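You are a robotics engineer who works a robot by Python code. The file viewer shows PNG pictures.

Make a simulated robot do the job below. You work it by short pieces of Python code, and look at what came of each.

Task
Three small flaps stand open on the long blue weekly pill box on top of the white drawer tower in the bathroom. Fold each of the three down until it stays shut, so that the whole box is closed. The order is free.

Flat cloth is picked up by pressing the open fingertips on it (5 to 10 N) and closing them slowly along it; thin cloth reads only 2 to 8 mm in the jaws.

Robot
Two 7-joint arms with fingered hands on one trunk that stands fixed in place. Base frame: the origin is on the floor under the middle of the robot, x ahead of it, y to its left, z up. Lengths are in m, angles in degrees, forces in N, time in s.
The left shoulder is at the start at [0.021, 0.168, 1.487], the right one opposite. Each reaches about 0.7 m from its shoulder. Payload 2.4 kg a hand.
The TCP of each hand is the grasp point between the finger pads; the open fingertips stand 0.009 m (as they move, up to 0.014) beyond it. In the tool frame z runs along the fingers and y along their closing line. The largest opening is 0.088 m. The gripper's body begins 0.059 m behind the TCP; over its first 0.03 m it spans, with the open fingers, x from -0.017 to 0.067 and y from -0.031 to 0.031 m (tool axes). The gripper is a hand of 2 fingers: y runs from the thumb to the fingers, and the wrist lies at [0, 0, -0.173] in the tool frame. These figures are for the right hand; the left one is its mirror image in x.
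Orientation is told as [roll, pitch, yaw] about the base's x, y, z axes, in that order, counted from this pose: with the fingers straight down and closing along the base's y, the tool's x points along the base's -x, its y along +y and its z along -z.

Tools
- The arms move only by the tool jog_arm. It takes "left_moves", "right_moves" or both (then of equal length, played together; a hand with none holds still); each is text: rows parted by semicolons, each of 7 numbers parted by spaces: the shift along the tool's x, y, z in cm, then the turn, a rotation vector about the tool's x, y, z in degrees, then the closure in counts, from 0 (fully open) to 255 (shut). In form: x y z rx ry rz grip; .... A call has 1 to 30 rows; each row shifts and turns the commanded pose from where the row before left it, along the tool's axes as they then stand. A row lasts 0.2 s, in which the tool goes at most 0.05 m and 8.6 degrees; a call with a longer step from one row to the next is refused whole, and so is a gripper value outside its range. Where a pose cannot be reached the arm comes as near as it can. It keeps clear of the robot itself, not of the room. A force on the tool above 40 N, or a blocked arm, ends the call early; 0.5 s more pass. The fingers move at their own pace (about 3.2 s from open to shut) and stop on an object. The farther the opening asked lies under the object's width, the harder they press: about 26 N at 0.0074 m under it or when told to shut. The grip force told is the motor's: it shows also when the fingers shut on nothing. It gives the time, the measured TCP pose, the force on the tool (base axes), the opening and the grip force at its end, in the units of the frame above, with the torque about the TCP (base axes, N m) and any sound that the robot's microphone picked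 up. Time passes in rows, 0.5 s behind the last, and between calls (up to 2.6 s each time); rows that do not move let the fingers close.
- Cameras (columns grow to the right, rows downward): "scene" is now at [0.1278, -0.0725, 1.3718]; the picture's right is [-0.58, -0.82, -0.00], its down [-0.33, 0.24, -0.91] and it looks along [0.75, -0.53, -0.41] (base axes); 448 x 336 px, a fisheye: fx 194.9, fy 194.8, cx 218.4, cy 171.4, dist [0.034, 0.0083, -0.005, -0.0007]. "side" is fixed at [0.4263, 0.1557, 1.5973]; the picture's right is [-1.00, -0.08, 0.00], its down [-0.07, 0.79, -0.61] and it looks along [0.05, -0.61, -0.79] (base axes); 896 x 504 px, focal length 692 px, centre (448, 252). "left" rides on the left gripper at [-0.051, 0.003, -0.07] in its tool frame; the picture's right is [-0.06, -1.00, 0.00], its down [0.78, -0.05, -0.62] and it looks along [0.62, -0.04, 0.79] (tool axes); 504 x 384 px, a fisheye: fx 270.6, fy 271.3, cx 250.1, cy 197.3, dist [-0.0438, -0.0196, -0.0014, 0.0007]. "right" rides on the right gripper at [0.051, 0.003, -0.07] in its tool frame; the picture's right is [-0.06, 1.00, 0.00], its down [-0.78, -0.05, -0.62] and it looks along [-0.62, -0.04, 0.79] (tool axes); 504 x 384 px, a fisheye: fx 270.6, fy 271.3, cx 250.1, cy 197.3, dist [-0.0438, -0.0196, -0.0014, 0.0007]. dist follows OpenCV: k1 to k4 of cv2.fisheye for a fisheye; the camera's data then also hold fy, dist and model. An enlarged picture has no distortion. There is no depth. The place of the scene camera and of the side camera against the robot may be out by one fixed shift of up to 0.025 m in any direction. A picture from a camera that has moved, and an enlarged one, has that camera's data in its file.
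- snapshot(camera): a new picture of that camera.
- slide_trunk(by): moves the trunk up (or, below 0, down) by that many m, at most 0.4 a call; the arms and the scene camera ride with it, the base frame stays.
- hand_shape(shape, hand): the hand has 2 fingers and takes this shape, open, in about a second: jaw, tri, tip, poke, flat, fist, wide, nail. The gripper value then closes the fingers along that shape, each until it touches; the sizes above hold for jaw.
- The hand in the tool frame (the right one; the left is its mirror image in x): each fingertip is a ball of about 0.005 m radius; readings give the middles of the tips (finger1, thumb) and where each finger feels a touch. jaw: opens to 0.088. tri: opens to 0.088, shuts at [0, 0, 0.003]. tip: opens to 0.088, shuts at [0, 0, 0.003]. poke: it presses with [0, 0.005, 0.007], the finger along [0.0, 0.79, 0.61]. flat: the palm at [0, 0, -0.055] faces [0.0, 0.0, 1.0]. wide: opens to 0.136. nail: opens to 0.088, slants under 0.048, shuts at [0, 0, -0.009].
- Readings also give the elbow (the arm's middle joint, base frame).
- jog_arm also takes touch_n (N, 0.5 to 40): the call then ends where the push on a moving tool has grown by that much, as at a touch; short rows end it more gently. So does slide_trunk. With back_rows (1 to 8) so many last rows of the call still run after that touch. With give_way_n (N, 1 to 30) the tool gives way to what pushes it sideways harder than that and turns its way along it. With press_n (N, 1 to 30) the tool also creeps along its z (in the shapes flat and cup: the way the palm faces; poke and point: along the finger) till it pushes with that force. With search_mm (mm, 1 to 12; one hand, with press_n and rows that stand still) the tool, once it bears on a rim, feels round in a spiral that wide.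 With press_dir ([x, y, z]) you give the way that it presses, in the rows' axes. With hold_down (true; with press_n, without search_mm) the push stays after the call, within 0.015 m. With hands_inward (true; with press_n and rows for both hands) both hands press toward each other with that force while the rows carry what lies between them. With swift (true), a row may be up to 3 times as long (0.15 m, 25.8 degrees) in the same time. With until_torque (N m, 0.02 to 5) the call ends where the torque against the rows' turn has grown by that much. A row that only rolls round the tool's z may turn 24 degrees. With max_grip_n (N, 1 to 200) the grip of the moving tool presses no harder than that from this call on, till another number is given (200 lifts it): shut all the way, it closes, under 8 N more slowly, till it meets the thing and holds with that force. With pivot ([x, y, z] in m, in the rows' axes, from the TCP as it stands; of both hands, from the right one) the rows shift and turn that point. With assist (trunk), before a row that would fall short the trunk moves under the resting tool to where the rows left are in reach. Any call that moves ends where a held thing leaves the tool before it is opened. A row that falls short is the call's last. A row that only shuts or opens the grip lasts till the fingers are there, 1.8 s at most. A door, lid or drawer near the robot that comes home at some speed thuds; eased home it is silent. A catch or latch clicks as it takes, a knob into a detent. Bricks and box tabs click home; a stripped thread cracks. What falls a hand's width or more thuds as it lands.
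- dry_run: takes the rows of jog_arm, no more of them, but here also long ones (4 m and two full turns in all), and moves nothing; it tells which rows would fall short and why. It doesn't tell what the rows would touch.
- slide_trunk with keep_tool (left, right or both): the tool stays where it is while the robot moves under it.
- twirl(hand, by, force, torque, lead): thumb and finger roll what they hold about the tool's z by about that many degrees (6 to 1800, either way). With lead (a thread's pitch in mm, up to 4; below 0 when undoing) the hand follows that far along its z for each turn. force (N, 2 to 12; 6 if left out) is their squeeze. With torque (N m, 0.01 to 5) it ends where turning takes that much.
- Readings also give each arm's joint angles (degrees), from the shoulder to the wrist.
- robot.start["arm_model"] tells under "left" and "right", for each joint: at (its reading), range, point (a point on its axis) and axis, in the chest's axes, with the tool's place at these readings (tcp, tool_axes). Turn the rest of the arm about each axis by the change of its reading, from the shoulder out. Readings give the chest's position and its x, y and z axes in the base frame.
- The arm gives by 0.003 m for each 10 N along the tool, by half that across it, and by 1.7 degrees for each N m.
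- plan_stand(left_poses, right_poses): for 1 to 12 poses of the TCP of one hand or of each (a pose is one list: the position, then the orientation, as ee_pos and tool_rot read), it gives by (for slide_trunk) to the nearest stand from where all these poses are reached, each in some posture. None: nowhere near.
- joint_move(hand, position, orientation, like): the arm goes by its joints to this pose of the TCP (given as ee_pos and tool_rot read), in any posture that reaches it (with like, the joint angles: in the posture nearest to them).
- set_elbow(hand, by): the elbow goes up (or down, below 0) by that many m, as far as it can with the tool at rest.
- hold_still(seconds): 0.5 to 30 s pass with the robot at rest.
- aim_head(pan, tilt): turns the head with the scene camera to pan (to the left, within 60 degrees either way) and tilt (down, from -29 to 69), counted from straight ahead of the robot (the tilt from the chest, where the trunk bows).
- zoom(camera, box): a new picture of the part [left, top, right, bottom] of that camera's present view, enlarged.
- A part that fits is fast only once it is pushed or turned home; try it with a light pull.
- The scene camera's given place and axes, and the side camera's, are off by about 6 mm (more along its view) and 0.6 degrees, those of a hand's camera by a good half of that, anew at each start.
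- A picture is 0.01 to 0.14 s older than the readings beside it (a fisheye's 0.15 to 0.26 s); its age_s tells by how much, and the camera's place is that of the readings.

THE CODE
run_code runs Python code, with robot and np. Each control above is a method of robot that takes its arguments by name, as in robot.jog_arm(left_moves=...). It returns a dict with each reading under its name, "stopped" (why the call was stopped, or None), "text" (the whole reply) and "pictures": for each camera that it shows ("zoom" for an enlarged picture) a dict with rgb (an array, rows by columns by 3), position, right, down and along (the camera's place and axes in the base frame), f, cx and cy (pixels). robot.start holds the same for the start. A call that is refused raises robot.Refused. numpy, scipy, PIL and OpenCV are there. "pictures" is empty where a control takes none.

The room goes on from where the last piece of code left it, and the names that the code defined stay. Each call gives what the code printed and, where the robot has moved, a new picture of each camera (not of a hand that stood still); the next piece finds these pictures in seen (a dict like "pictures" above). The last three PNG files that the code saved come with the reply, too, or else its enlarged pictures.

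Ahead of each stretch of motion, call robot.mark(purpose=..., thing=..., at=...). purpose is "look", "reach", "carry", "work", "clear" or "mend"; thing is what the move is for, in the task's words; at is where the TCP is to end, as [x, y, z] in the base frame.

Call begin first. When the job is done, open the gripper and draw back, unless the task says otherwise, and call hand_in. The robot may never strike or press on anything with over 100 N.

Request:
begin()

```text
The code runs in /workdir/runs/start0.
time_s: 0.0
left_ee_pos: [0.3555, -0.0474, 1.169]
left_tool_rot: [0.2, 0.1, 0.0]
left_wrist_force: [0.5, -0.3, 0.4]
left_moment: [0.01, -0.05, -0.01]
left_width: 0.0882
left_grip_force: 0.1
left_shape: jaw
left_fingertips: [[-0.0006, 0.0489, 0.0039], [0.0002, -0.051, 0.0026]]
left_joint angles: [26.5, -13.1, -31.6, 85.7, 3.8, -114.6, 125.4]
left_elbow: [0.1574, 0.0936, 1.264]
right_ee_pos: [0.3156, -0.3897, 1.1464]
right_tool_rot: [-0.1, 0.0, 0.1]
right_wrist_force: [0.4, 0.2, 0.5]
right_moment: [0.05, 0.0, -0.05]
right_width: 0.0879
right_grip_force: 0.0
right_shape: jaw
right_fingertips: [[-0.0005, 0.0485, 0.0035], [0.0, -0.0487, 0.0024]]
right_joint angles: [11.3, 66.0, -23.6, 92.0, 65.6, -80.4, -78.7]
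right_elbow: [0.0695, -0.4122, 1.376]
trunk travel left (down, up): [-0.716, 0.134]
chest position: [0.0036, -0.0021, 1.4875]
chest axes: [[1.0, 0.0004, -0.0044], [-0.0004, 1.0, 0.002], [0.0044, -0.002, 1.0]]
head pan, tilt: [-35.3, 23.9]
at 0 s; pictures: scene, right, left, side
```

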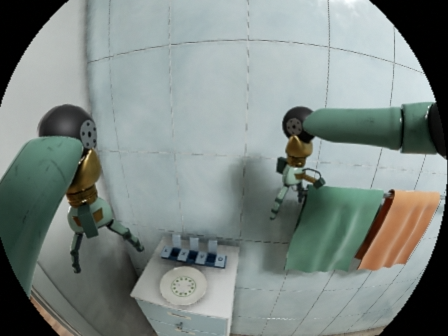

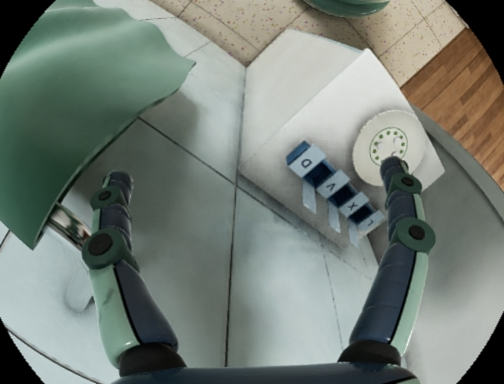

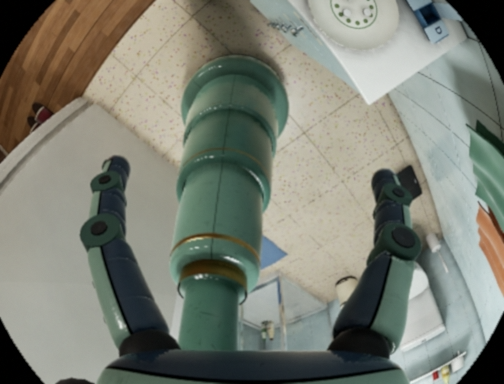

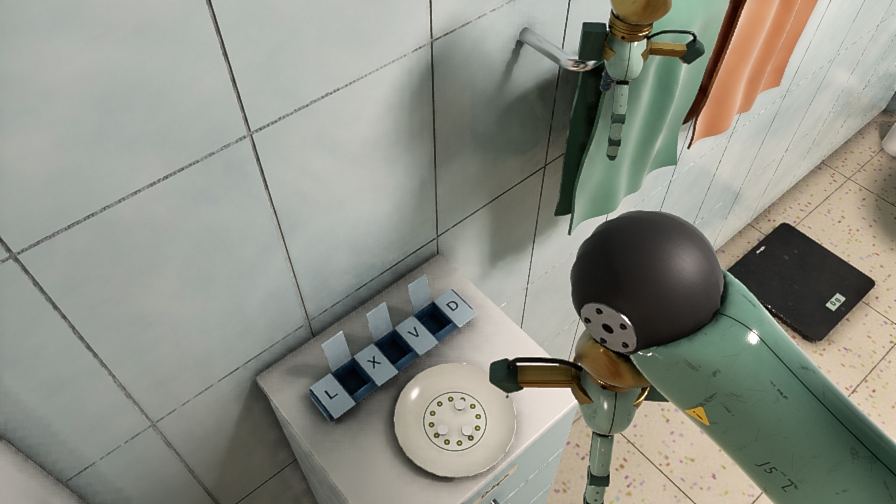

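```python
from PIL import Image
import pickle
print(robot.start.keys())
for k,v in robot.start['pictures'].items():
    print(k,{a:(b if a!='rgb' else b.shape) for a,b in v.items()})
Z={}
Z['side']=robot.zoom(camera='side',box=[290,260,490,440])['pictures']['zoom']
Z['scene']=robot.zoom(camera='scene',box=[150,220,240,290])['pictures']['zoom']
Z['right']=robot.zoom(camera='right',box=[270,130,400,255])['pictures']['zoom']
for k,v in Z.items():
    print(k,{a:(b if a!='rgb' else b.shape) for a,b in v.items()})
    Image.fromarray(v['rgb']).save(f'z_{k}.png')
print(robot.start['arm_model'])
```

```text
dict_keys(['stopped', 'text', 'time_s', 'left_ee_pos', 'left_tool_rot', 'left_wrist_force', 'left_moment', 'left_width', 'left_grip_force', 'left_shape', 'left_fingertips', 'left_joint angles', 'left_elbow', 'right_ee_pos', 'right_tool_rot', 'right_wrist_force', 'right_moment', 'right_width', 'right_grip_force', 'right_shape', 'right_fingertips', 'right_joint angles', 'right_elbow', 'trunk travel left (down, up)', 'chest position', 'chest axes', 'head pan, tilt', 'pictures', 'arm_model'])
scene {'position': array([ 0.1278, -0.0725,  1.3718]), 'right': array([-5.777e-01, -8.163e-01, -3.000e-04]), 'down': array([-0.3332,  0.2361, -0.9128]), 'along': array([ 0.7452, -0.5272, -0.4084]), 'f': 194.9, 'cx': 218.4, 'cy': 171.4, 'fy': 194.8, 'dist': array([ 0.034 ,  0.0083, -0.005 , -0.0007]), 'model': 'fisheye', 'age_s': 0.199, 'rgb': (336, 448, 3)}
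right {'position': array([ 0.2633, -0.3872,  1.2158]), 'right': array([ 0.0592,  0.9982, -0.0011]), 'down': array([ 0.785 , -0.046 ,  0.6178]), 'along': array([ 0.6167, -0.0375, -0.7863]), 'f': 270.6, 'cx': 250.1, 'cy': 197.3, 'fy': 271.3, 'dist': array([-0.0438, -0.0196, -0.0014,  0.0007]), 'model': 'fisheye', 'age_s': 0.167, 'rgb': (384, 504, 3)}
left {'position': array([ 0.4071, -0.0435,  1.2402]), 'right': array([ 6.090e-02, -9.981e-01, -3.000e-04]), 'down': array([-0.7829, -0.048 ,  0.6202]), 'along': array([-0.6191, -0.0375, -0.7844]), 'f': 270.6, 'cx': 250.1, 'cy': 197.3, 'fy': 271.3, 'dist': array([-0.0438, -0.0196, -0.0014,  0.0007]), 'model': 'fisheye', 'age_s': 0.252, 'rgb': (384, 504, 3)}
side {'position': array([0.4263, 0.1557, 1.5973]), 'right': array([-0.9964, -0.0849,  0.    ]), 'down': array([-0.067 ,  0.7867, -0.6137]), 'along': array([ 0.0521, -0.6115, -0.7895]), 'f': 692.4, 'cx': 448.0, 'cy': 252.0, 'age_s': 0.114, 'rgb': (504, 896, 3)}
side {'position': array([0.4263, 0.1557, 1.5973]), 'right': array([-0.9964, -0.0849,  0.    ]), 'down': array([-0.067 ,  0.7867, -0.6137]), 'along': array([ 0.0521, -0.6115, -0.7895]), 'f': 1938.6, 'cx': 610.4, 'cy': -22.4, 'age_s': 0.114, 'rgb': (504, 896, 3)}
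scene {'position': array([ 0.1278, -0.0725,  1.3718]), 'right': array([-5.777e-01, -8.163e-01, -3.000e-04]), 'down': array([-0.3332,  0.2361, -0.9128]), 'along': array([ 0.7452, -0.5272, -0.4084]), 'f': 832.7, 'cx': 343.7, 'cy': -180.6, 'age_s': 0.199, 'rgb': (448, 448, 3)}
right {'position': array([ 0.2633, -0.3872,  1.2158]), 'right': array([ 0.0592,  0.9982, -0.0011]), 'down': array([ 0.785 , -0.046 ,  0.6178]), 'along': array([ 0.6167, -0.0375, -0.7863]), 'f': 873.5, 'cx': -64.4, 'cy': 270.8, 'age_s': 0.167, 'rgb': (504, 504, 3)}
{'left': {'at': [26.46, -13.11, -31.61, 85.74, 3.75, -114.64, 125.4], 'range': [[-66.0, 170.0], [-23.0, 147.0], [-147.0, 147.0], [2.0, 144.0], [-164.0, 164.0], [-115.0, 115.0], [-172.0, 172.0]], 'point': [[0.0164, 0.1068, 0.0002], [0.0164, 0.1709, 0.0], [0.0518, 0.1523, -0.0706], [0.1538, 0.095, -0.2219], [0.2233, 0.0479, -0.213], [0.3487, -0.0412, -0.1412], [0.349, -0.0414, -0.1962]], 'axis': [[0.0, -1.0, 0.002], [0.8941, 0.0009, 0.4478], [-0.4361, 0.2287, 0.8704], [-0.5551, -0.8296, -0.0602], [-0.7387, 0.525, -0.4228], [-0.579, -0.8153, -0.0009], [-0.0058, 0.003, 1.0]], 'slides': [False, False, False, False, False, False, False], 'tcp': [0.3497, -0.0418, -0.3143], 'tool_axes': [[-1.0, -0.0003, -0.0058], [-0.0003, 1.0, -0.003], [0.0058, -0.003, -1.0]]}, 'right': {'at': [11.35, 66.0, -23.64, 92.01, 65.61, -80.36, -78.66], 'range': [[-66.0, 170.0], [-23.0, 147.0], [-147.0, 147.0], [2.0, 144.0], [-164.0, 164.0], [-115.0, 115.0], [-172.0, 172.0]], 'point': [[0.0164, -0.1007, 0.0006], [0.0164, -0.1648, 0.0007], [0.023, -0.239, -0.0315], [0.065, -0.4076, -0.1114], [0.1454, -0.4169, -0.1355], [0.3096, -0.3839, -0.1631], [0.3099, -0.3841, -0.2181]], 'axis': [[0.0, -1.0, 0.002], [-0.98, -0.0004, -0.1991], [0.081, -0.9143, -0.3968], [0.2263, -0.3708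, 0.9007], [0.9672, 0.1947, -0.1629], [0.1981, -0.9802, 0.0051], [0.0056, -0.0041, -1.0]], 'slides': [False, False, False, False, False, False, False], 'tcp': [0.3105, -0.3846, -0.3362], 'tool_axes': [[-1.0, -0.0016, -0.0056], [-0.0016, 1.0, -0.0041], [0.0056, -0.0041, -1.0]]}}
at 0 s; pictures: z_side.png, z_scene.png, z_right.png
```

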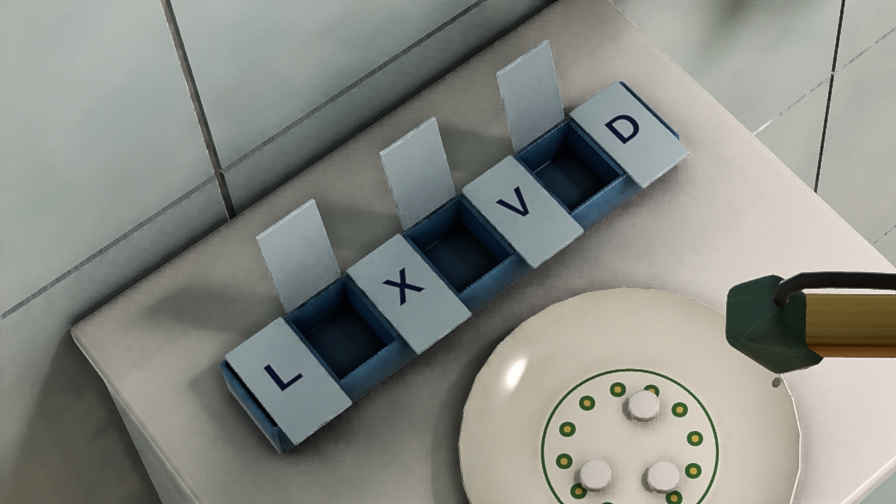

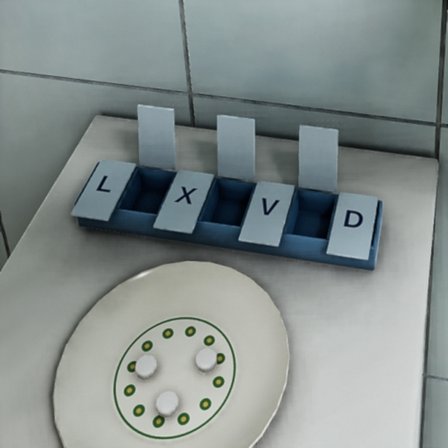

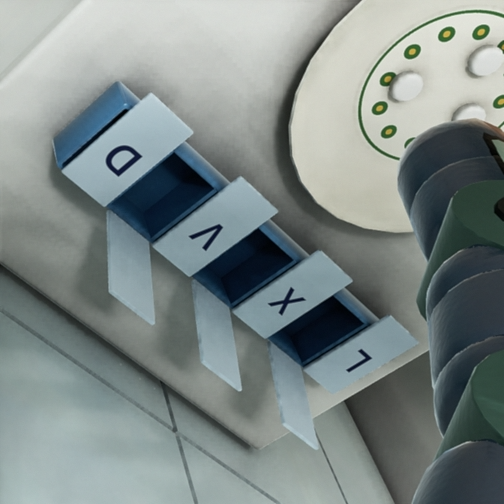

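```python
def ray(c,u,v):
    d=c['along']+c['right']*(u-c['cx'])/c['f']+c['down']*(v-c['cy'])/c['f']
    return np.array(c['position']),d/np.linalg.norm(d)
def tri(obs):
    A=np.zeros((3,3));b=np.zeros(3);R=[]
    for c,(u,v) in obs:
        o,d=ray(c,u,v);M=np.eye(3)-np.outer(d,d);A+=M;b+=M@o;R.append((o,M))
    p=np.linalg.solve(A,b)
    return p,[round(float(np.linalg.norm(M@(p-o)))*1000,1) for o,M in R]
def proj(c,p):
    d=np.array(p)-c['position'];z=d@c['along']
    return np.array([c['cx']+c['f']*(d@c['right'])/z,c['cy']+c['f']*(d@c['down'])/z])
pts={
'L_h0':[(224,357),(100,161),(336,396)],
'L_h1':[(283,318),(137,164),(304,368)],
'L_f1':[(352,403),(108,221),(388,315)],
'L_f0':[(295,445),(71,214),(417,344)],
'X_h0':[(347,270),(177,172),(232,310)],
'X_h1':[(402,233),(215,177),(232,310)],
'D_h0':[(570,113),(339,193),(105,207)],
'D_h1':[(620,81),(378,197),(62,171)],
'D_f1':[(689,153),(369,259),(151,93)],
'D_f0':[(642,188),(327,253),(193,132)],
't1_0':[(257,236),(138,105),(318,449)],
't1_1':[(314,199),(174,109),(283,423)],
't2_0':[(380,152),(217,115),(242,391)],
't2_1':[(434,117),(254,119),(201,362)],
't3_0':[(497,72),(299,125),(155,325)],
't3_1':[(548,40),(338,129),(109,291)],
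}
pts['X_h0'][2]=(269,339)
np.set_printoptions(precision=4,suppress=True)
P={}
for k,v in pts.items():
    obs=list(zip([Z['side'],Z['scene'],Z['right']],v))
    p,r=tri(obs);P[k]=p
    print(k,p,r,tri([obs[0],obs[2]]),tri([obs[1],obs[2]]),tri(obs[:2]))
```

```text
L_h0 [ 0.6145 -0.1917  0.8852] [2.9, 2.4, 4.9] (array([ 0.615 , -0.1914,  0.8868]), [3.8, 3.8]) (array([ 0.6165, -0.1925,  0.8849]), [3.6, 3.6]) (array([ 0.6133, -0.1914,  0.8824]), [0.8, 0.8])
L_h1 [ 0.5946 -0.2123  0.8844] [3.7, 1.4, 4.0] (array([ 0.595 , -0.2116,  0.8848]), [3.7, 3.7]) (array([ 0.5959, -0.2136,  0.885 ]), [2.3, 2.3]) (array([ 0.593 , -0.2117,  0.8832]), [1.9, 1.9])
L_f1 [ 0.5603 -0.1771  0.8833] [3.2, 1.5, 4.3] (array([ 0.5608, -0.1768,  0.8842]), [3.7, 3.7]) (array([ 0.5624, -0.178 ,  0.8828]), [2.7, 2.7]) (array([ 0.5585, -0.1765,  0.8822]), [1.3, 1.3])
L_f0 [ 0.5799 -0.1577  0.8842] [3.9, 1.5, 4.7] (array([ 0.5803, -0.1572,  0.885 ]), [4.2, 4.2]) (array([ 0.5821, -0.1588,  0.884 ]), [2.8, 2.8]) (array([ 0.5779, -0.1569,  0.8831]), [1.7, 1.7])
X_h0 [ 0.5715 -0.2347  0.885 ] [2.3, 2.1, 4.3] (array([ 0.5719, -0.2346,  0.8866]), [3.3, 3.3]) (array([ 0.5739, -0.2353,  0.8839]), [3.1, 3.1]) (array([ 0.57  , -0.2343,  0.8832]), [0.3, 0.3])
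X_h1 [ 0.5519 -0.2557  0.8835] [2.9, 1.8, 4.5] (array([ 0.5523, -0.2554,  0.8848]), [3.6, 3.6]) (array([ 0.5545, -0.2565,  0.8824]), [3.0, 3.0]) (array([ 0.5501, -0.2549,  0.8823]), [0.8, 0.8])
D_h0 [ 0.4871 -0.3222  0.8832] [2.8, 1.3, 4.0] (array([ 0.4873, -0.3222,  0.8844]), [3.4, 3.4]) (array([ 0.4905, -0.3233,  0.8806]), [2.4, 2.4]) (array([ 0.4849, -0.3205,  0.8837]), [0.5, 0.5])
D_h1 [ 0.4669 -0.342   0.8834] [3.6, 0.4, 3.9] (array([ 0.467 , -0.342 ,  0.8837]), [3.8, 3.8]) (array([ 0.4703, -0.3437,  0.8811]), [1.8, 1.8]) (array([ 0.4643, -0.3394,  0.8855]), [1.3, 1.3])
D_f1 [ 0.4327 -0.307   0.8817] [2.5, 1.4, 3.0] (array([ 0.4332, -0.3064,  0.882 ]), [2.6, 2.6]) (array([ 0.4337, -0.3079,  0.8819]), [2.0, 2.0]) (array([ 0.4314, -0.3068,  0.8808]), [1.3, 1.3])
D_f0 [ 0.4521 -0.2871  0.882 ] [2.6, 1.0, 3.1] (array([ 0.4525, -0.2867,  0.8824]), [2.8, 2.8]) (array([ 0.4536, -0.2879,  0.8815]), [1.9, 1.9]) (array([ 0.4505, -0.2863,  0.882 ]), [1.1, 1.1])
t1_0 [ 0.5995 -0.2209  0.9341] [3.0, 1.6, 4.2] (array([ 0.6   , -0.2205,  0.9351]), [3.5, 3.5]) (array([ 0.6012, -0.2218,  0.9342]), [2.8, 2.8]) (array([ 0.5983, -0.2204,  0.9323]), [1.1, 1.1])
t1_1 [ 0.5808 -0.2406  0.9333] [3.5, 1.3, 4.2] (array([ 0.5812, -0.2401,  0.9339]), [3.8, 3.8]) (array([ 0.5826, -0.2418,  0.9334]), [2.5, 2.5]) (array([ 0.5791, -0.2397,  0.9322]), [1.6, 1.6])
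t2_0 [ 0.5575 -0.2637  0.9337] [2.8, 1.6, 4.0] (array([ 0.5579, -0.2634,  0.9348]), [3.3, 3.3]) (array([ 0.5594, -0.2646,  0.9334]), [2.7, 2.7]) (array([ 0.5561, -0.2631,  0.9323]), [0.9, 0.9])
t2_1 [ 0.5389 -0.2838  0.9326] [3.6, 1.0, 4.3] (array([ 0.5392, -0.2836,  0.9333]), [3.9, 3.9]) (array([ 0.5417, -0.285 ,  0.9318]), [2.4, 2.4]) (array([ 0.5367, -0.2822,  0.9326]), [1.4, 1.4])
t3_0 [ 0.5151 -0.3069  0.9336] [2.7, 1.3, 3.9] (array([ 0.5154, -0.3068,  0.9345]), [3.2, 3.2]) (array([ 0.5176, -0.3079,  0.9324]), [2.5, 2.5]) (array([ 0.5133, -0.3059,  0.933 ]), [0.7, 0.7])
t3_1 [ 0.4962 -0.3273  0.9322] [3.6, 0.8, 3.9] (array([ 0.4965, -0.3269,  0.9325]), [3.8, 3.8]) (array([ 0.4987, -0.3287,  0.9315]), [2.1, 2.1]) (array([ 0.494 , -0.3255,  0.9326]), [1.6, 1.6])
at 0 s; pictures: none, as the robot has not moved
```

```python
from scipy.spatial.transform import Rotation as Rot
C3=[Z['side'],Z['scene'],Z['right']]
a=P['L_h0']-P['D_h1']+P['L_f0']-P['D_f1'];a[2]=0;a/=np.linalg.norm(a)
f=np.array([-a[1],a[0],0]);up=np.array([0,0,1.])
O=(P['L_h0']+P['D_h1']+P['L_h1']+P['D_h0'])/4
def loc(p): d=np.array(p)-O; return np.array([d@a,d@f,d[2]])
print(a,f,O)
for k in P: print(k,loc(P[k]))
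for n,v in {'wallx':[(219,172),(190,93),(176,431)],'corner':[(72,330),(97,115),(255,447)]}.items():
    p,r=tri(list(zip(C3,v)));print(n,p,r,loc(p))
p,r=tri([(Z['scene'],(374,270)),(Z['right'],(120,82))]);print('box bottom D front',p,r,loc(p))
p,r=tri([(Z['scene'],(79,226)),(Z['side'],(282,454))]);print('box bottom L front',p,r,loc(p))
R0=np.diag([-1.,1,-1])
def R_of(rpy): return Rot.from_euler('xyz',rpy,degrees=True).as_matrix()@R0
def rpy_of(R): return Rot.from_matrix(R@R0.T).as_euler('xyz',degrees=True)
def Rtool(tilt,lean=0):
    R=np.column_stack([f,a,-up])
    R=Rot.from_rotvec(-a*np.radians(tilt)).as_matrix()@R
    R=Rot.from_rotvec(-f*np.radians(lean)).as_matrix()@R
    return R
print(Rtool(20,10), np.linalg.det(Rtool(0)))
def W(s,ff,z): return O+a*s+f*ff+up*z
for tilt in (15,20,25,30,35,40):
    R=Rtool(tilt);r=list(rpy_of(R))
    poses=[[float(x) for x in list(W(s,ff,z))+r] for s in (0.061,0,-0.061) for ff,z in ((-0.03,0.065),(-0.03,0.036),(0.035,0.005))]
    res=robot.plan_stand(right_poses=poses)
    print(tilt,np.round(r,1),res['text'])
```

```text
[0.7013 0.7128 0.    ] [-0.7128  0.7013  0.    ] [ 0.5408 -0.2671  0.8841]
L_h0 [0.1055 0.0003 0.0011]
L_h1 [0.0767 0.0001 0.0004]
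L_f1 [ 0.0778  0.0491 -0.0008]
L_f0 [0.1054 0.0488 0.0001]
X_h0 [0.0446 0.0008 0.001 ]
X_h1 [ 0.0159  0.0001 -0.0005]
D_h0 [-0.0769 -0.0004 -0.0009]
D_h1 [-0.1053  0.0001 -0.0006]
D_f1 [-0.1043  0.049  -0.0024]
D_f0 [-0.0765  0.0492 -0.002 ]
t1_0 [ 0.0741 -0.0095  0.05  ]
t1_1 [ 0.0469 -0.0099  0.0492]
t2_0 [ 0.0141 -0.0095  0.0497]
t2_1 [-0.0133 -0.0104  0.0486]
t3_0 [-0.0464 -0.0096  0.0495]
t3_1 [-0.0742 -0.0104  0.0482]
wallx [ 0.6336 -0.2756  0.8904] [3.4, 0.9, 3.9] [ 0.0589 -0.0721  0.0063]
corner [ 0.6898 -0.2137  0.8567] [4.2, 0.8, 4.2] [ 0.1425 -0.0688 -0.0274]
box bottom D front [ 0.4393 -0.3166  0.8589] [2.0, 2.0] [-0.1065  0.0376 -0.0252]
box bottom L front [ 0.5875 -0.1629  0.8584] [1.3, 1.3] [ 0.1069  0.0398 -0.0257]
[[-0.6282  0.6907  0.3582]
 [ 0.7014  0.702  -0.1235]
 [-0.3368  0.1736 -0.9254]] 1.0
15 [  0.  -15.  -44.5] by: None
20 [ -0.  -20.  -44.5] by: None
25 [  0.  -25.  -44.5] by: None
30 [  0.  -30.  -44.5] by: -0.5
35 [  0.  -35.  -44.5] by: -0.5
40 [ -0.  -40.  -44.5] by: -0.5
at 0 s; pictures: scene, side
```

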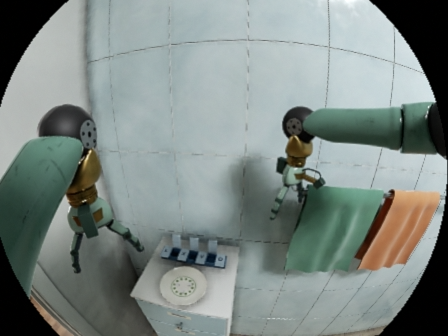

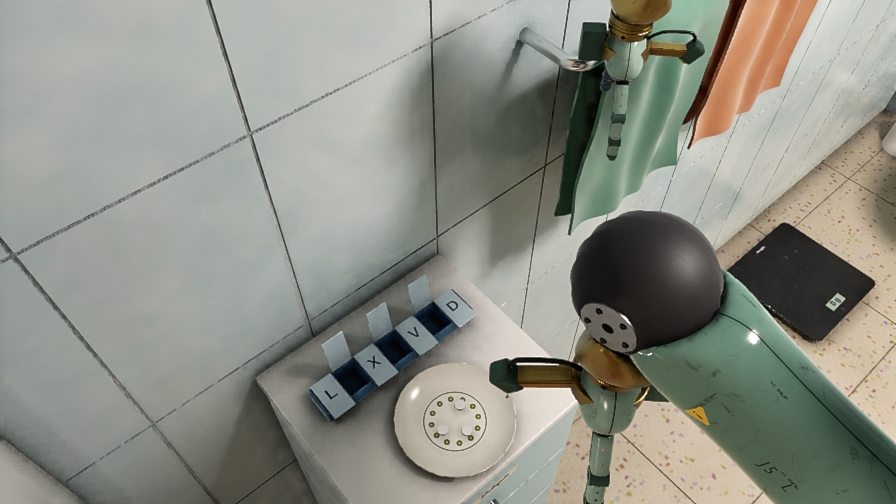

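```python
def ps(R,ss,hand='right',pp=((-0.035,0.065),(-0.035,0.038),(0.035,0.005))):
    r=list(rpy_of(R))
    poses=[[float(x) for x in list(W(s,ff,z))+r] for s in ss for ff,z in pp]
    return robot.plan_stand(**{hand+'_poses':poses})['text']
for tilt,lean in ((20,0),(30,0),(40,0),(20,15),(30,15),(20,25),(30,25),(30,35),(40,25)):
    R=Rtool(tilt,lean)
    print(tilt,lean,np.round(R[:,2],2),[ps(R,[s]) for s in (0.061,0,-0.061)])
print(robot.plan_stand(right_poses=[[0.5,-0.3,0.92,0,-20,-45]]).keys())
```

```text
20 0 [ 0.24 -0.24 -0.94] ['by: None', 'by: -0.5', 'by: -0.4']
30 0 [ 0.36 -0.35 -0.87] ['by: None', 'by: -0.5', 'by: -0.5']
40 0 [ 0.46 -0.45 -0.77] ['by: -0.5', 'by: -0.5', 'by: -0.4']
20 15 [ 0.41 -0.07 -0.91] ['by: -0.5', 'by: -0.4', 'by: -0.4']
30 15 [ 0.51 -0.19 -0.84] ['by: -0.5', 'by: -0.5', 'by: -0.4']
20 25 [ 0.52  0.04 -0.85] ['by: -0.5', 'by: -0.5', 'by: -0.4']
30 25 [ 0.61 -0.09 -0.78] ['by: -0.5', 'by: -0.5', 'by: -0.4']
30 35 [ 0.7   0.   -0.71] ['by: -0.5', 'by: -0.4', 'by: -0.4']
40 25 [ 0.69 -0.22 -0.69] ['by: -0.5', 'by: -0.4', 'by: -0.3']
dict_keys(['stopped', 'text', 'by', 'pictures'])
at 0 s; pictures: scene, side
```

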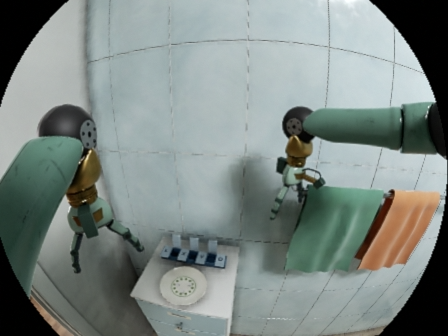

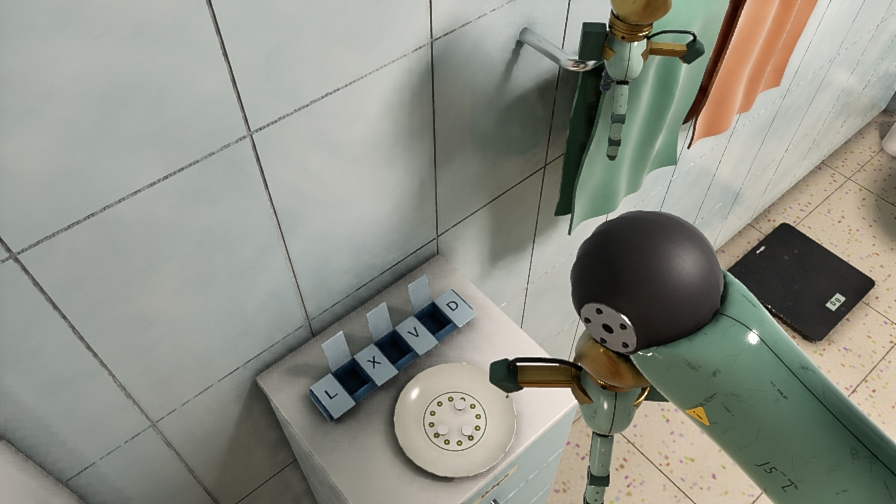

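```python
import cv2
def ray(c,u,v):
    if c.get('model')=='fisheye':
        K=np.array([[c['f'],0,c['cx']],[0,c['fy'],c['cy']],[0,0,1.]])
        x,y=cv2.fisheye.undistortPoints(np.array([[[u,v]]],float),K,np.array(c['dist'],float))[0,0]
    else: x,y=(u-c['cx'])/c['f'],(v-c['cy'])/c['f']
    d=c['along']+c['right']*x+c['down']*y
    return np.array(c['position']),d/np.linalg.norm(d)
def onz(c,uv,z):
    o,d=ray(c,*uv);return o+d*(z-o[2])/d[2]
S=robot.start['pictures']
p,r=tri([(S['left'],(368,104)),(S['right'],(368,48)),(S['scene'],(229,317))]);print('front corner',p,r,loc(p))
print('front L',loc(onz(S['scene'],(131,295),0.858)),loc(onz(S['right'],(444,171),0.858)))
z1=robot.zoom(camera='left',box=[240,0,400,120])['pictures']['zoom']
z2=robot.zoom(camera='scene',box=[120,250,250,336])['pictures']['zoom']
z3=robot.zoom(camera='side',box=[380,340,640,504])['pictures']['zoom']
p,r=tri([(S['side'],(570,234)),(S['right'],(195,62)),(S['scene'],(286,268))]);print('towel corner',p,r,loc(p))
```

```text
front corner [ 0.2984 -0.2295  0.8588] [6.2, 3.9, 3.5] [-0.1432  0.1992 -0.0252]
front L [ 0.1424  0.2013 -0.0261] [ 0.1469  0.2004 -0.0261]
towel corner [ 0.3117 -0.4616  0.8654] [4.1, 1.2, 3.9] [-0.2994  0.0269 -0.0186]
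at 0 s; pictures: 041_zoom.png, 042_zoom.png, 043_zoom.png
```

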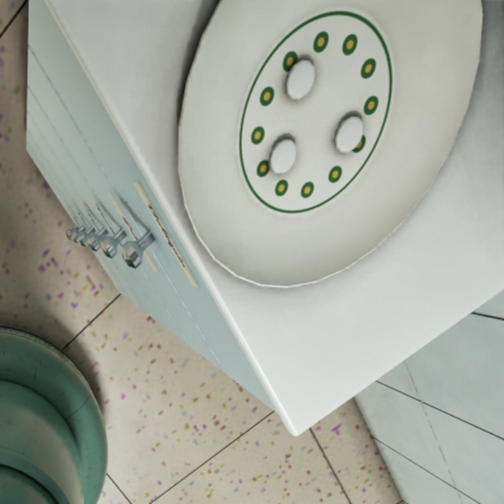

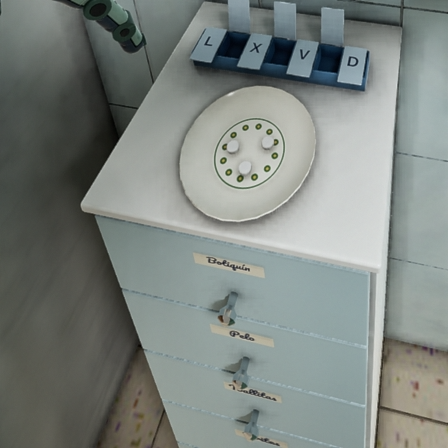

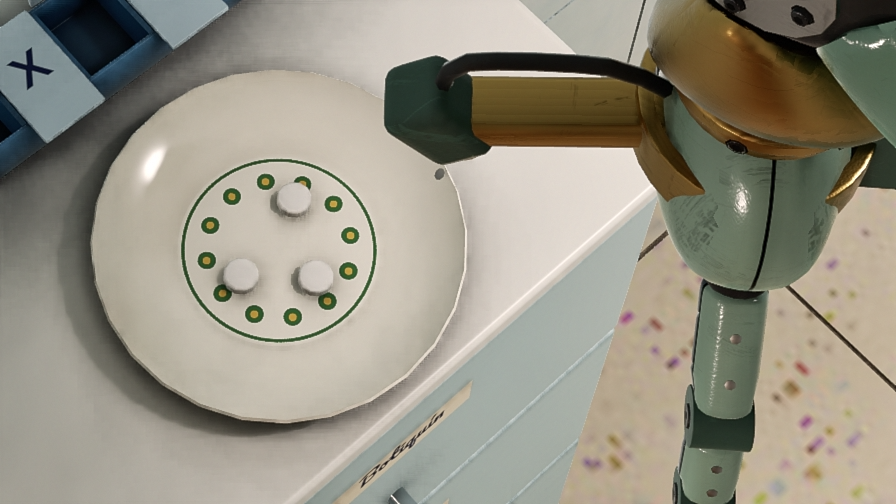

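```python
p,r=tri([(z1,(130,256)),(z2,(225,316))]);print('knob1',p,r,loc(p))
p,r=tri([(z1,(108,245)),(z2,(240,381))]);print('knob2',p,r,loc(p))
L0=np.array(robot.start['left_ee_pos'])
for n,d in {'cam1':(0.069,-0.013,0.07),'cam2':(0.069,0.013,0.07),'finger':(0.008,-0.057,0.0),'wrist':(0.028,-0.028,0.17)}.items(): print(n,loc(L0+d))
AM=robot.start['arm_model']
def fk(hand,q,full=False):
    m=AM[hand];T=np.eye(4);ptsj=[]
    for i in range(7):
        ax=np.array(m['axis'][i]);ax=ax/np.linalg.norm(ax);pt=np.array(m['point'][i])
        ptsj.append(T[:3,:3]@pt+T[:3,3])
        R=Rot.from_rotvec(ax*np.radians(q[i]-m['at'][i])).as_matrix()
        M=np.eye(4);M[:3,:3]=R;M[:3,3]=pt-R@pt;T=T@M
    p=T[:3,:3]@np.array(m['tcp'])+T[:3,3];R=T[:3,:3]@np.array(m['tool_axes']).T
    return (p,R,ptsj) if full else (p,R)
for e in (2,10,20,30,40):
    q=list(AM['right']['at']);q[3]=e;_,_,J=fk('right',q,True);print(e,np.linalg.norm(J[5]-J[1]))
# probe the trunk's forward travel by planning only
for z in (1.3,1.1,1.0,0.92,0.85,0.75):
    print(z,[(x,robot.plan_stand(right_poses=[[x,-0.2,z,0,0,0]])['by']) for x in (0.48,0.5,0.52,0.54,0.56,0.58,0.62,0.66)])
```

```text
knob1 [ 0.3893 -0.1162  0.7496] [5.4, 5.4] [ 0.0013  0.2138 -0.1345]
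knob2 [ 0.3915 -0.118   0.5979] [5.2, 5.2] [ 0.0015  0.211  -0.2861]
cam1 [0.0657 0.2278 0.3549]
cam2 [0.0843 0.2461 0.3549]
finger [-0.0084  0.2405  0.2849]
wrist [0.0263 0.2465 0.4549]
2 0.5209175168812178
10 0.522848517730676
20 0.5216858692590292
30 0.5165591599335697
40 0.5075075970510862
1.3 [(0.48, 0.0), (0.5, 0.0), (0.52, None), (0.54, None), (0.56, None), (0.58, None), (0.62, None), (0.66, None)]
1.1 [(0.48, -0.2), (0.5, -0.2), (0.52, -0.2), (0.54, None), (0.56, None), (0.58, None), (0.62, None), (0.66, None)]
1.0 [(0.48, -0.3), (0.5, -0.3), (0.52, -0.3), (0.54, None), (0.56, None), (0.58, None), (0.62, None), (0.66, None)]
0.92 [(0.48, -0.4), (0.5, -0.4), (0.52, -0.4), (0.54, -0.5), (0.56, None), (0.58, None), (0.62, None), (0.66, None)]
0.85 [(0.48, -0.5), (0.5, -0.5), (0.52, -0.5), (0.54, -0.5), (0.56, None), (0.58, None), (0.62, None), (0.66, None)]
0.75 [(0.48, -0.5), (0.5, -0.6), (0.52, -0.6), (0.54, -0.7), (0.56, -0.7), (0.58, -0.7), (0.62, None), (0.66, None)]
at 0 s; pictures: scene, side
```

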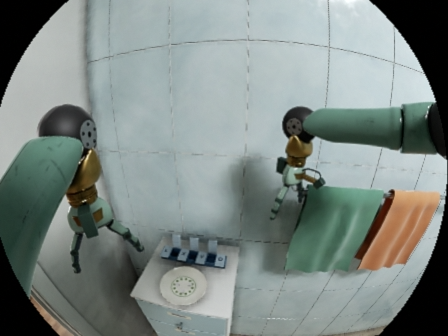

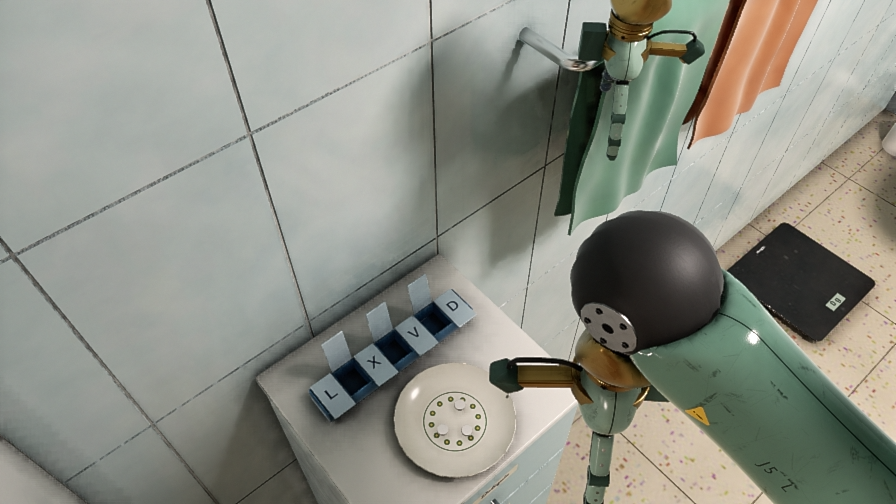

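```python
z1=robot.zoom(camera='scene',box=[40,160,160,290])['pictures']['zoom']
z2=robot.zoom(camera='scene',box=[255,130,345,230])['pictures']['zoom']
z3=robot.zoom(camera='side',box=[490,0,760,180])['pictures']['zoom']
```

```text
at 0 s; pictures: 093_zoom.png, 094_zoom.png, 095_zoom.png
```

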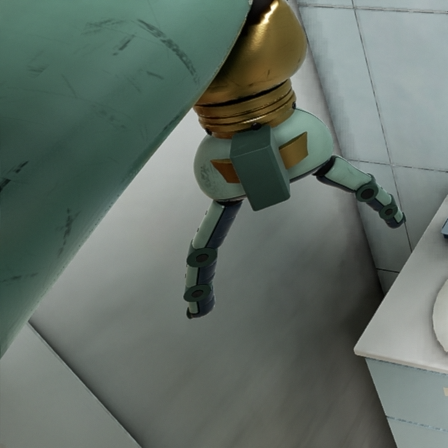

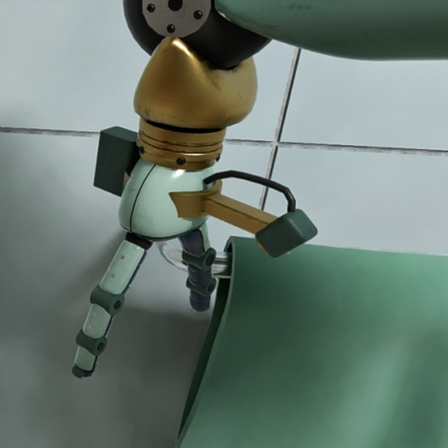

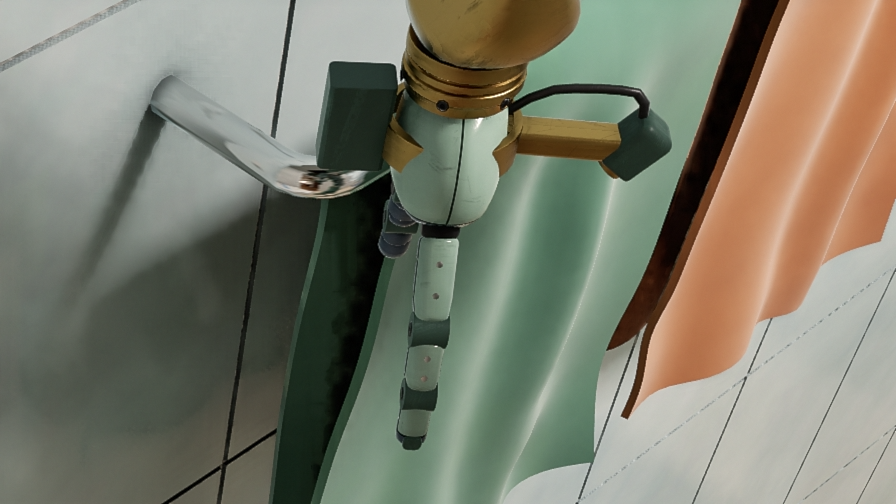

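```python
def Rtool(tilt,lean=0):
    R=np.column_stack([f,a,-up])
    R=Rot.from_rotvec(-f*np.radians(lean)).as_matrix()@R
    return Rot.from_rotvec(-a*np.radians(tilt)).as_matrix()@R
st=robot.start
def pose(hand='right',s=None):
    s=s or st
    return np.array(s[hand+'_ee_pos']),R_of(s[hand+'_tool_rot'])
def rows(p,R,way):
    out=[]
    for p2,R2,g in way:
        d=R.T@(p2-p)*100;rv=np.degrees(Rot.from_matrix(R.T@R2).as_rotvec())
        out.append(' '.join(f'{x:.3f}' for x in list(d)+list(rv))+f' {int(g)}');p,R=p2,R2
    return '; '.join(out)
def line(p,R,p2,R2,n,g,ease=False):
    rv=Rot.from_matrix(R.T@R2).as_rotvec();w=[]
    for i in range(1,n+1):
        t=i/n
        if ease: t=t*t*(3-2*t)
        w.append((p+(p2-p)*t,R@Rot.from_rotvec(rv*t).as_matrix(),g))
    return w
p,R=pose()
Rw=Rtool(35,15);print(Rw,rpy_of(Rw))
# reach limit, as if the trunk were 0.4 lower
q0=W(0.0,-0.03,0.043)+up*0.4
way=[(q0,Rw,255)]+[(q0+a*0.01*i,Rw,255) for i in range(1,14)]
print(robot.dry_run(right_moves=rows(p,R,way))['text'])
sh=np.array([0.02,-0.167,1.488])
print([round(float(np.linalg.norm(w[0]-0.173*Rw[:,2]-sh)),3) for w in way])
pl,Rl=pose('left')
A1=W(-0.075,0.01,0.19)
print(A1,robot.dry_run(right_moves=rows(p,R,line(p,R,A1,Rw,14,255,True)),left_moves=rows(pl,Rl,line(pl,Rl,pl+f*0.05,Rl,14,0,True)))['text'])
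print(robot.dry_run(right_moves=rows(p,R,[(A1,Rw,255),(W(0.061,-0.03,0.043),Rw,255)]))['text'])
```

```text
[[-0.5839  0.5716  0.5765]
 [ 0.5745  0.7927 -0.2041]
 [-0.5736  0.212  -0.7912]] [ 15.     -35.     -44.5335]
right hand would fall short: row 13, 14 (row 13: the arm is stretched; short by 0.003 m and 0.0 degrees; no clear posture reaches the last pose from here; it does with the tool turned by [0.0, -29.0, 8.0] degrees about the base axes; with assist the robot looks for a place from which the rows are in reach)
right fingertips at the last pose, as now bent (base frame): [[0.683, -0.155, 1.336], [0.626, -0.233, 1.316]]
[0.451, 0.457, 0.463, 0.469, 0.475, 0.481, 0.487, 0.493, 0.5, 0.507, 0.513, 0.52, 0.527, 0.534]
[ 0.4811 -0.3135  1.0741] every row is in reach
left fingertips at the last pose, as now bent (base frame): [[0.318, 0.039, 1.167], [0.318, -0.06, 1.167]]
right fingertips at the last pose, as now bent (base frame): [[0.51, -0.274, 1.083], [0.454, -0.351, 1.062]]
right hand would fall short: row 2 (row 2: the arm is stretched; short by 0.137 m and 0.0 degrees; the last pose is in reach with the trunk moved by -0.35 m; with assist the robot looks for a place from which the rows are in reach)
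right fingertips at the last pose, as now bent (base frame): [[0.634, -0.205, 0.936], [0.577, -0.282, 0.916]]
at 0 s; pictures: scene, side
```

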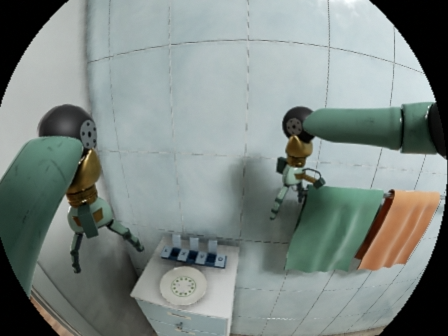

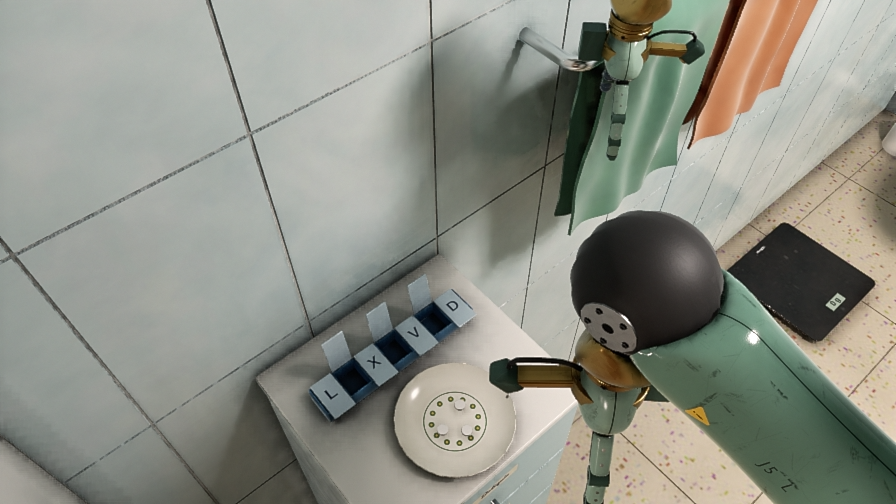

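```python
def onf(c,uv,ff):
    o,d=ray(c,*uv);return o+d*(ff-(o-O)@f)/(d@f)
w=onf(z3,(160,92),-0.072);print('rail wall end',w,loc(w))
b=onz(z3,(315,182),w[2]);print('rail bend',b,loc(b))
Rw=Rtool(30,12)
def bez(ctrl,R,R2,n,g,ease=True):
    from math import comb
    rv=Rot.from_matrix(R.T@R2).as_rotvec();w=[];m=len(ctrl)-1
    for i in range(1,n+1):
        t=i/n
        if ease: t=t*t*(3-2*t)
        w.append((sum(comb(m,k)*t**k*(1-t)**(m-k)*np.array(c) for k,c in enumerate(ctrl)),R@Rot.from_rotvec(rv*t).as_matrix(),g))
    return w
A1=W(-0.07,0.015,0.185)
way=bez([p,W(-0.12,0.08,0.26),A1],R,Rw,15,255)
for q,Rq,_ in [(p,R,0)]+way[::2]: print(loc(q+Rq@[0,-0.055,0]),loc(q+Rq@[-0.04,0,-0.08]))
print(robot.dry_run(right_moves=rows(p,R,way),left_moves=rows(pl,Rl,line(pl,Rl,pl+f*0.05,Rl,15,0,True)))['text'])
print(robot.dry_run(right_moves=rows(p,R,[(A1+up*0.4,Rw,255),(W(0.063,-0.032,0.043)+up*0.4,Rw,255)]))['text'])
```

```text
rail wall end [ 0.4007 -0.5122  1.1401] [-0.273  -0.072   0.2561]
rail bend [ 0.3412 -0.4599  1.1401] [-0.2775  0.0071  0.2561]
[-0.2845  0.0359  0.2624] [-0.2172  0.0462  0.3423]
[-0.2817  0.0364  0.2624] [-0.2146  0.0465  0.3426]
[-0.262   0.0392  0.2611] [-0.1973  0.0481  0.3433]
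[-0.2309  0.0417  0.2557] [-0.1705  0.0492  0.3413]
[-0.1969  0.0405  0.2436] [-0.1422  0.0472  0.3329]
[-0.1664  0.0342  0.2246] [-0.1179  0.0411  0.3175]
[-0.1432  0.0239  0.2023] [-0.1004  0.032   0.2978]
[-0.1288  0.0138  0.1831] [-0.0901  0.0233  0.2803]
[-0.1238  0.0093  0.1751] [-0.0866  0.0195  0.2728]
every row is in reach
left fingertips at the last pose, as now bent (base frame): [[0.318, 0.038, 1.167], [0.318, -0.061, 1.167]]
right fingertips at the last pose, as now bent (base frame): [[0.512, -0.268, 1.076], [0.451, -0.343, 1.059]]
every row is in reach
right fingertips at the last pose, as now bent (base frame): [[0.639, -0.206, 1.334], [0.578, -0.281, 1.317]]
at 0 s; pictures: scene, side
```

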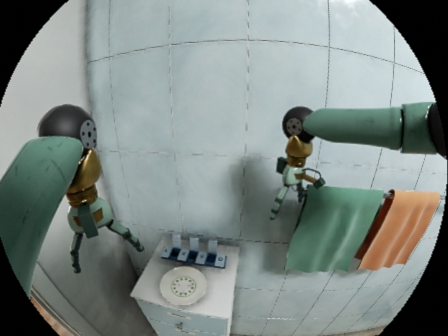

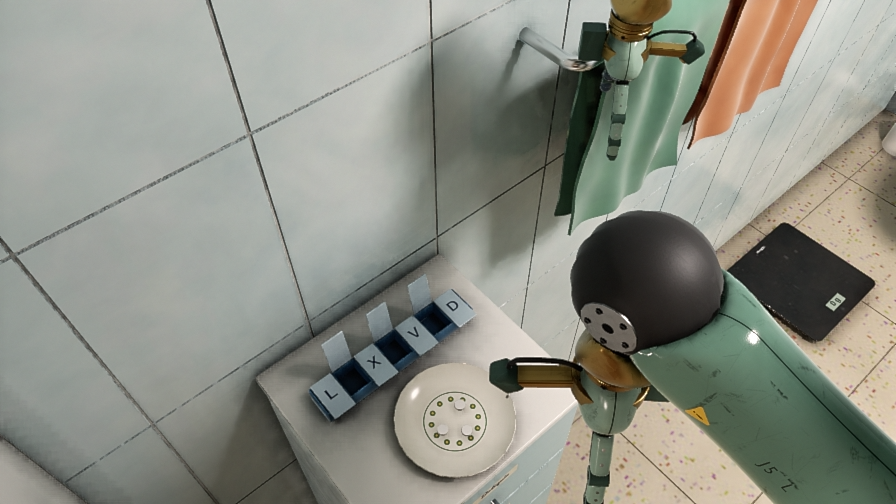

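```python
robot.mark(purpose='reach',thing='open flap of the pill box',at=[float(x) for x in A1])
st=robot.jog_arm(right_moves=rows(p,R,way),left_moves=rows(pl,Rl,line(pl,Rl,pl+f*0.05,Rl,15,0,True)))
print(st['text']);print(loc(pose()[0]),loc(pose('left')[0]))
```

```text
time_s: 4.3
left_ee_pos: [0.3185, -0.0099, 1.1711]
left_tool_rot: [0.2, 0.1, 0.1]
left_wrist_force: [-0.3, 0.1, -0.3]
left_moment: [-0.02, 0.01, 0.03]
left_width: 0.0882
left_grip_force: 0.0
left_shape: jaw
left_fingertips: [[-0.0006, 0.0489, 0.0039], [0.0002, -0.051, 0.0026]]
left_joint angles: [29.1, 6.0, -47.3, 101.4, 27.5, -115.3, 144.7]
left_elbow: [0.1675, 0.1762, 1.2611]
right_ee_pos: [0.4818, -0.3063, 1.07]
right_tool_rot: [12.3, -29.8, -44.5]
right_wrist_force: [-0.3, -0.4, 0.5]
right_moment: [0.0, -0.01, 0.02]
right_width: 0.0142
right_grip_force: 0.0
right_shape: jaw
right_fingertips: [[-0.0001, 0.0007, 0.003], [0.0005, -0.0241, 0.0031]]
right_joint angles: [26.8, 29.6, -28.0, 63.6, 18.3, -52.8, -32.2]
right_elbow: [0.1517, -0.2888, 1.2799]
left joints allow a turn about the tool's z of: [350.0, -20.0]
right joints allow a turn about the tool's z of: [330.0, -210.0]
trunk travel left (down, up): [-0.716, 0.134]
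chest position: [0.0047, -0.0017, 1.4871]
chest axes: [[1.0, 0.0, -0.0049], [0.0, 1.0, 0.0009], [0.0049, -0.0009, 1.0]]
head pan, tilt: [-35.3, 23.9]
[-0.0694  0.0145  0.1859] [0.0274 0.3388 0.287 ]
at 4 s; pictures: scene, right, left, side
```

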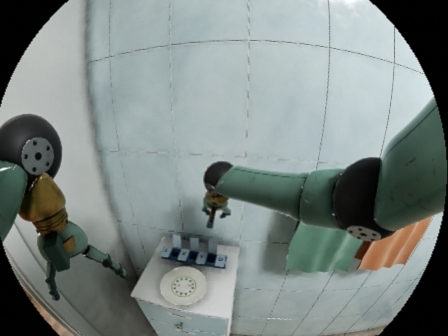

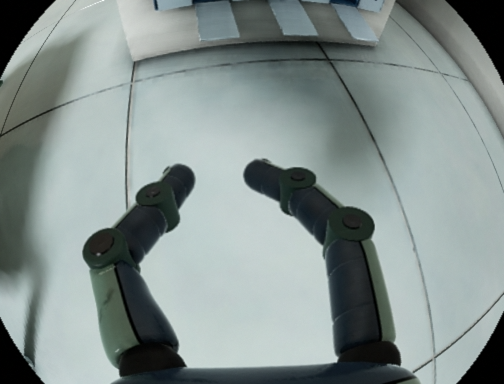

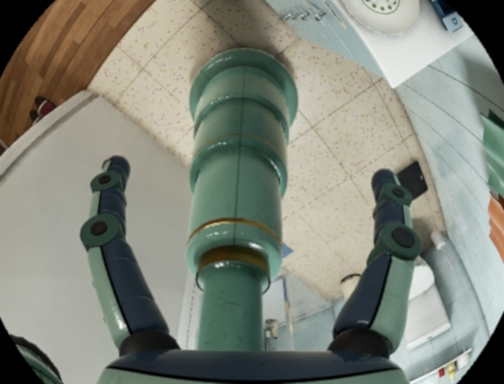

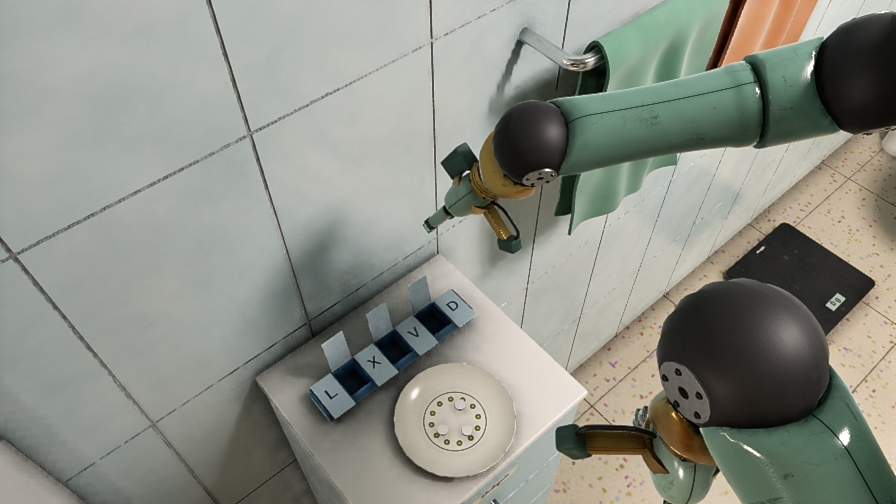

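```python
Z['right2']=robot.zoom(camera='right',box=[180,0,400,90])['pictures']['zoom']
st1=st
robot.mark(purpose='reach',thing='open flap of the pill box',at=[float(x) for x in A1])
st=robot.slide_trunk(by=-0.4,keep_tool='right')
print(st['text']);print(loc(pose()[0]),loc(pose('left')[0]))
```

```text
time_s: 11.3
left_ee_pos: [0.3184, -0.0104, 0.7722]
left_tool_rot: [0.2, 0.1, 0.0]
left_wrist_force: [0.0, 0.6, -0.4]
left_moment: [0.04, 0.0, 0.0]
left_width: 0.0882
left_grip_force: 0.1
left_shape: jaw
left_fingertips: [[-0.0006, 0.0489, 0.0039], [0.0002, -0.051, 0.0026]]
left_joint angles: [35.9, 10.0, -53.2, 108.0, 32.6, -115.7, 153.0]
left_elbow: [0.197, 0.1931, 0.8582]
right_ee_pos: [0.4804, -0.3046, 1.0697]
right_tool_rot: [12.1, -30.0, -44.5]
right_wrist_force: [-0.1, 0.7, 0.6]
right_moment: [-0.01, 0.0, -0.01]
right_width: 0.0005
right_grip_force: 2.7
right_shape: jaw
right_fingertips: [[-0.0002, 0.0021, 0.0029], [-0.0001, -0.0059, 0.0021]]
right_joint angles: [75.8, 46.9, -28.4, 97.8, 47.8, -115.6, -29.3]
right_elbow: [0.2385, -0.3548, 1.0396]
trunk travel left (down, up): [-0.316, 0.534]
chest position: [0.0303, -0.0007, 1.0858]
chest axes: [[0.9941, 0.0001, -0.1089], [0.0, 1.0, 0.0012], [0.1089, -0.0012, 0.9941]]
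head pan, tilt: [-35.3, 23.9]
[-0.0691  0.0167  0.1856] [ 0.027   0.3385 -0.1119]
at 11 s; pictures: scene, right, left, side, 105_zoom.png
```

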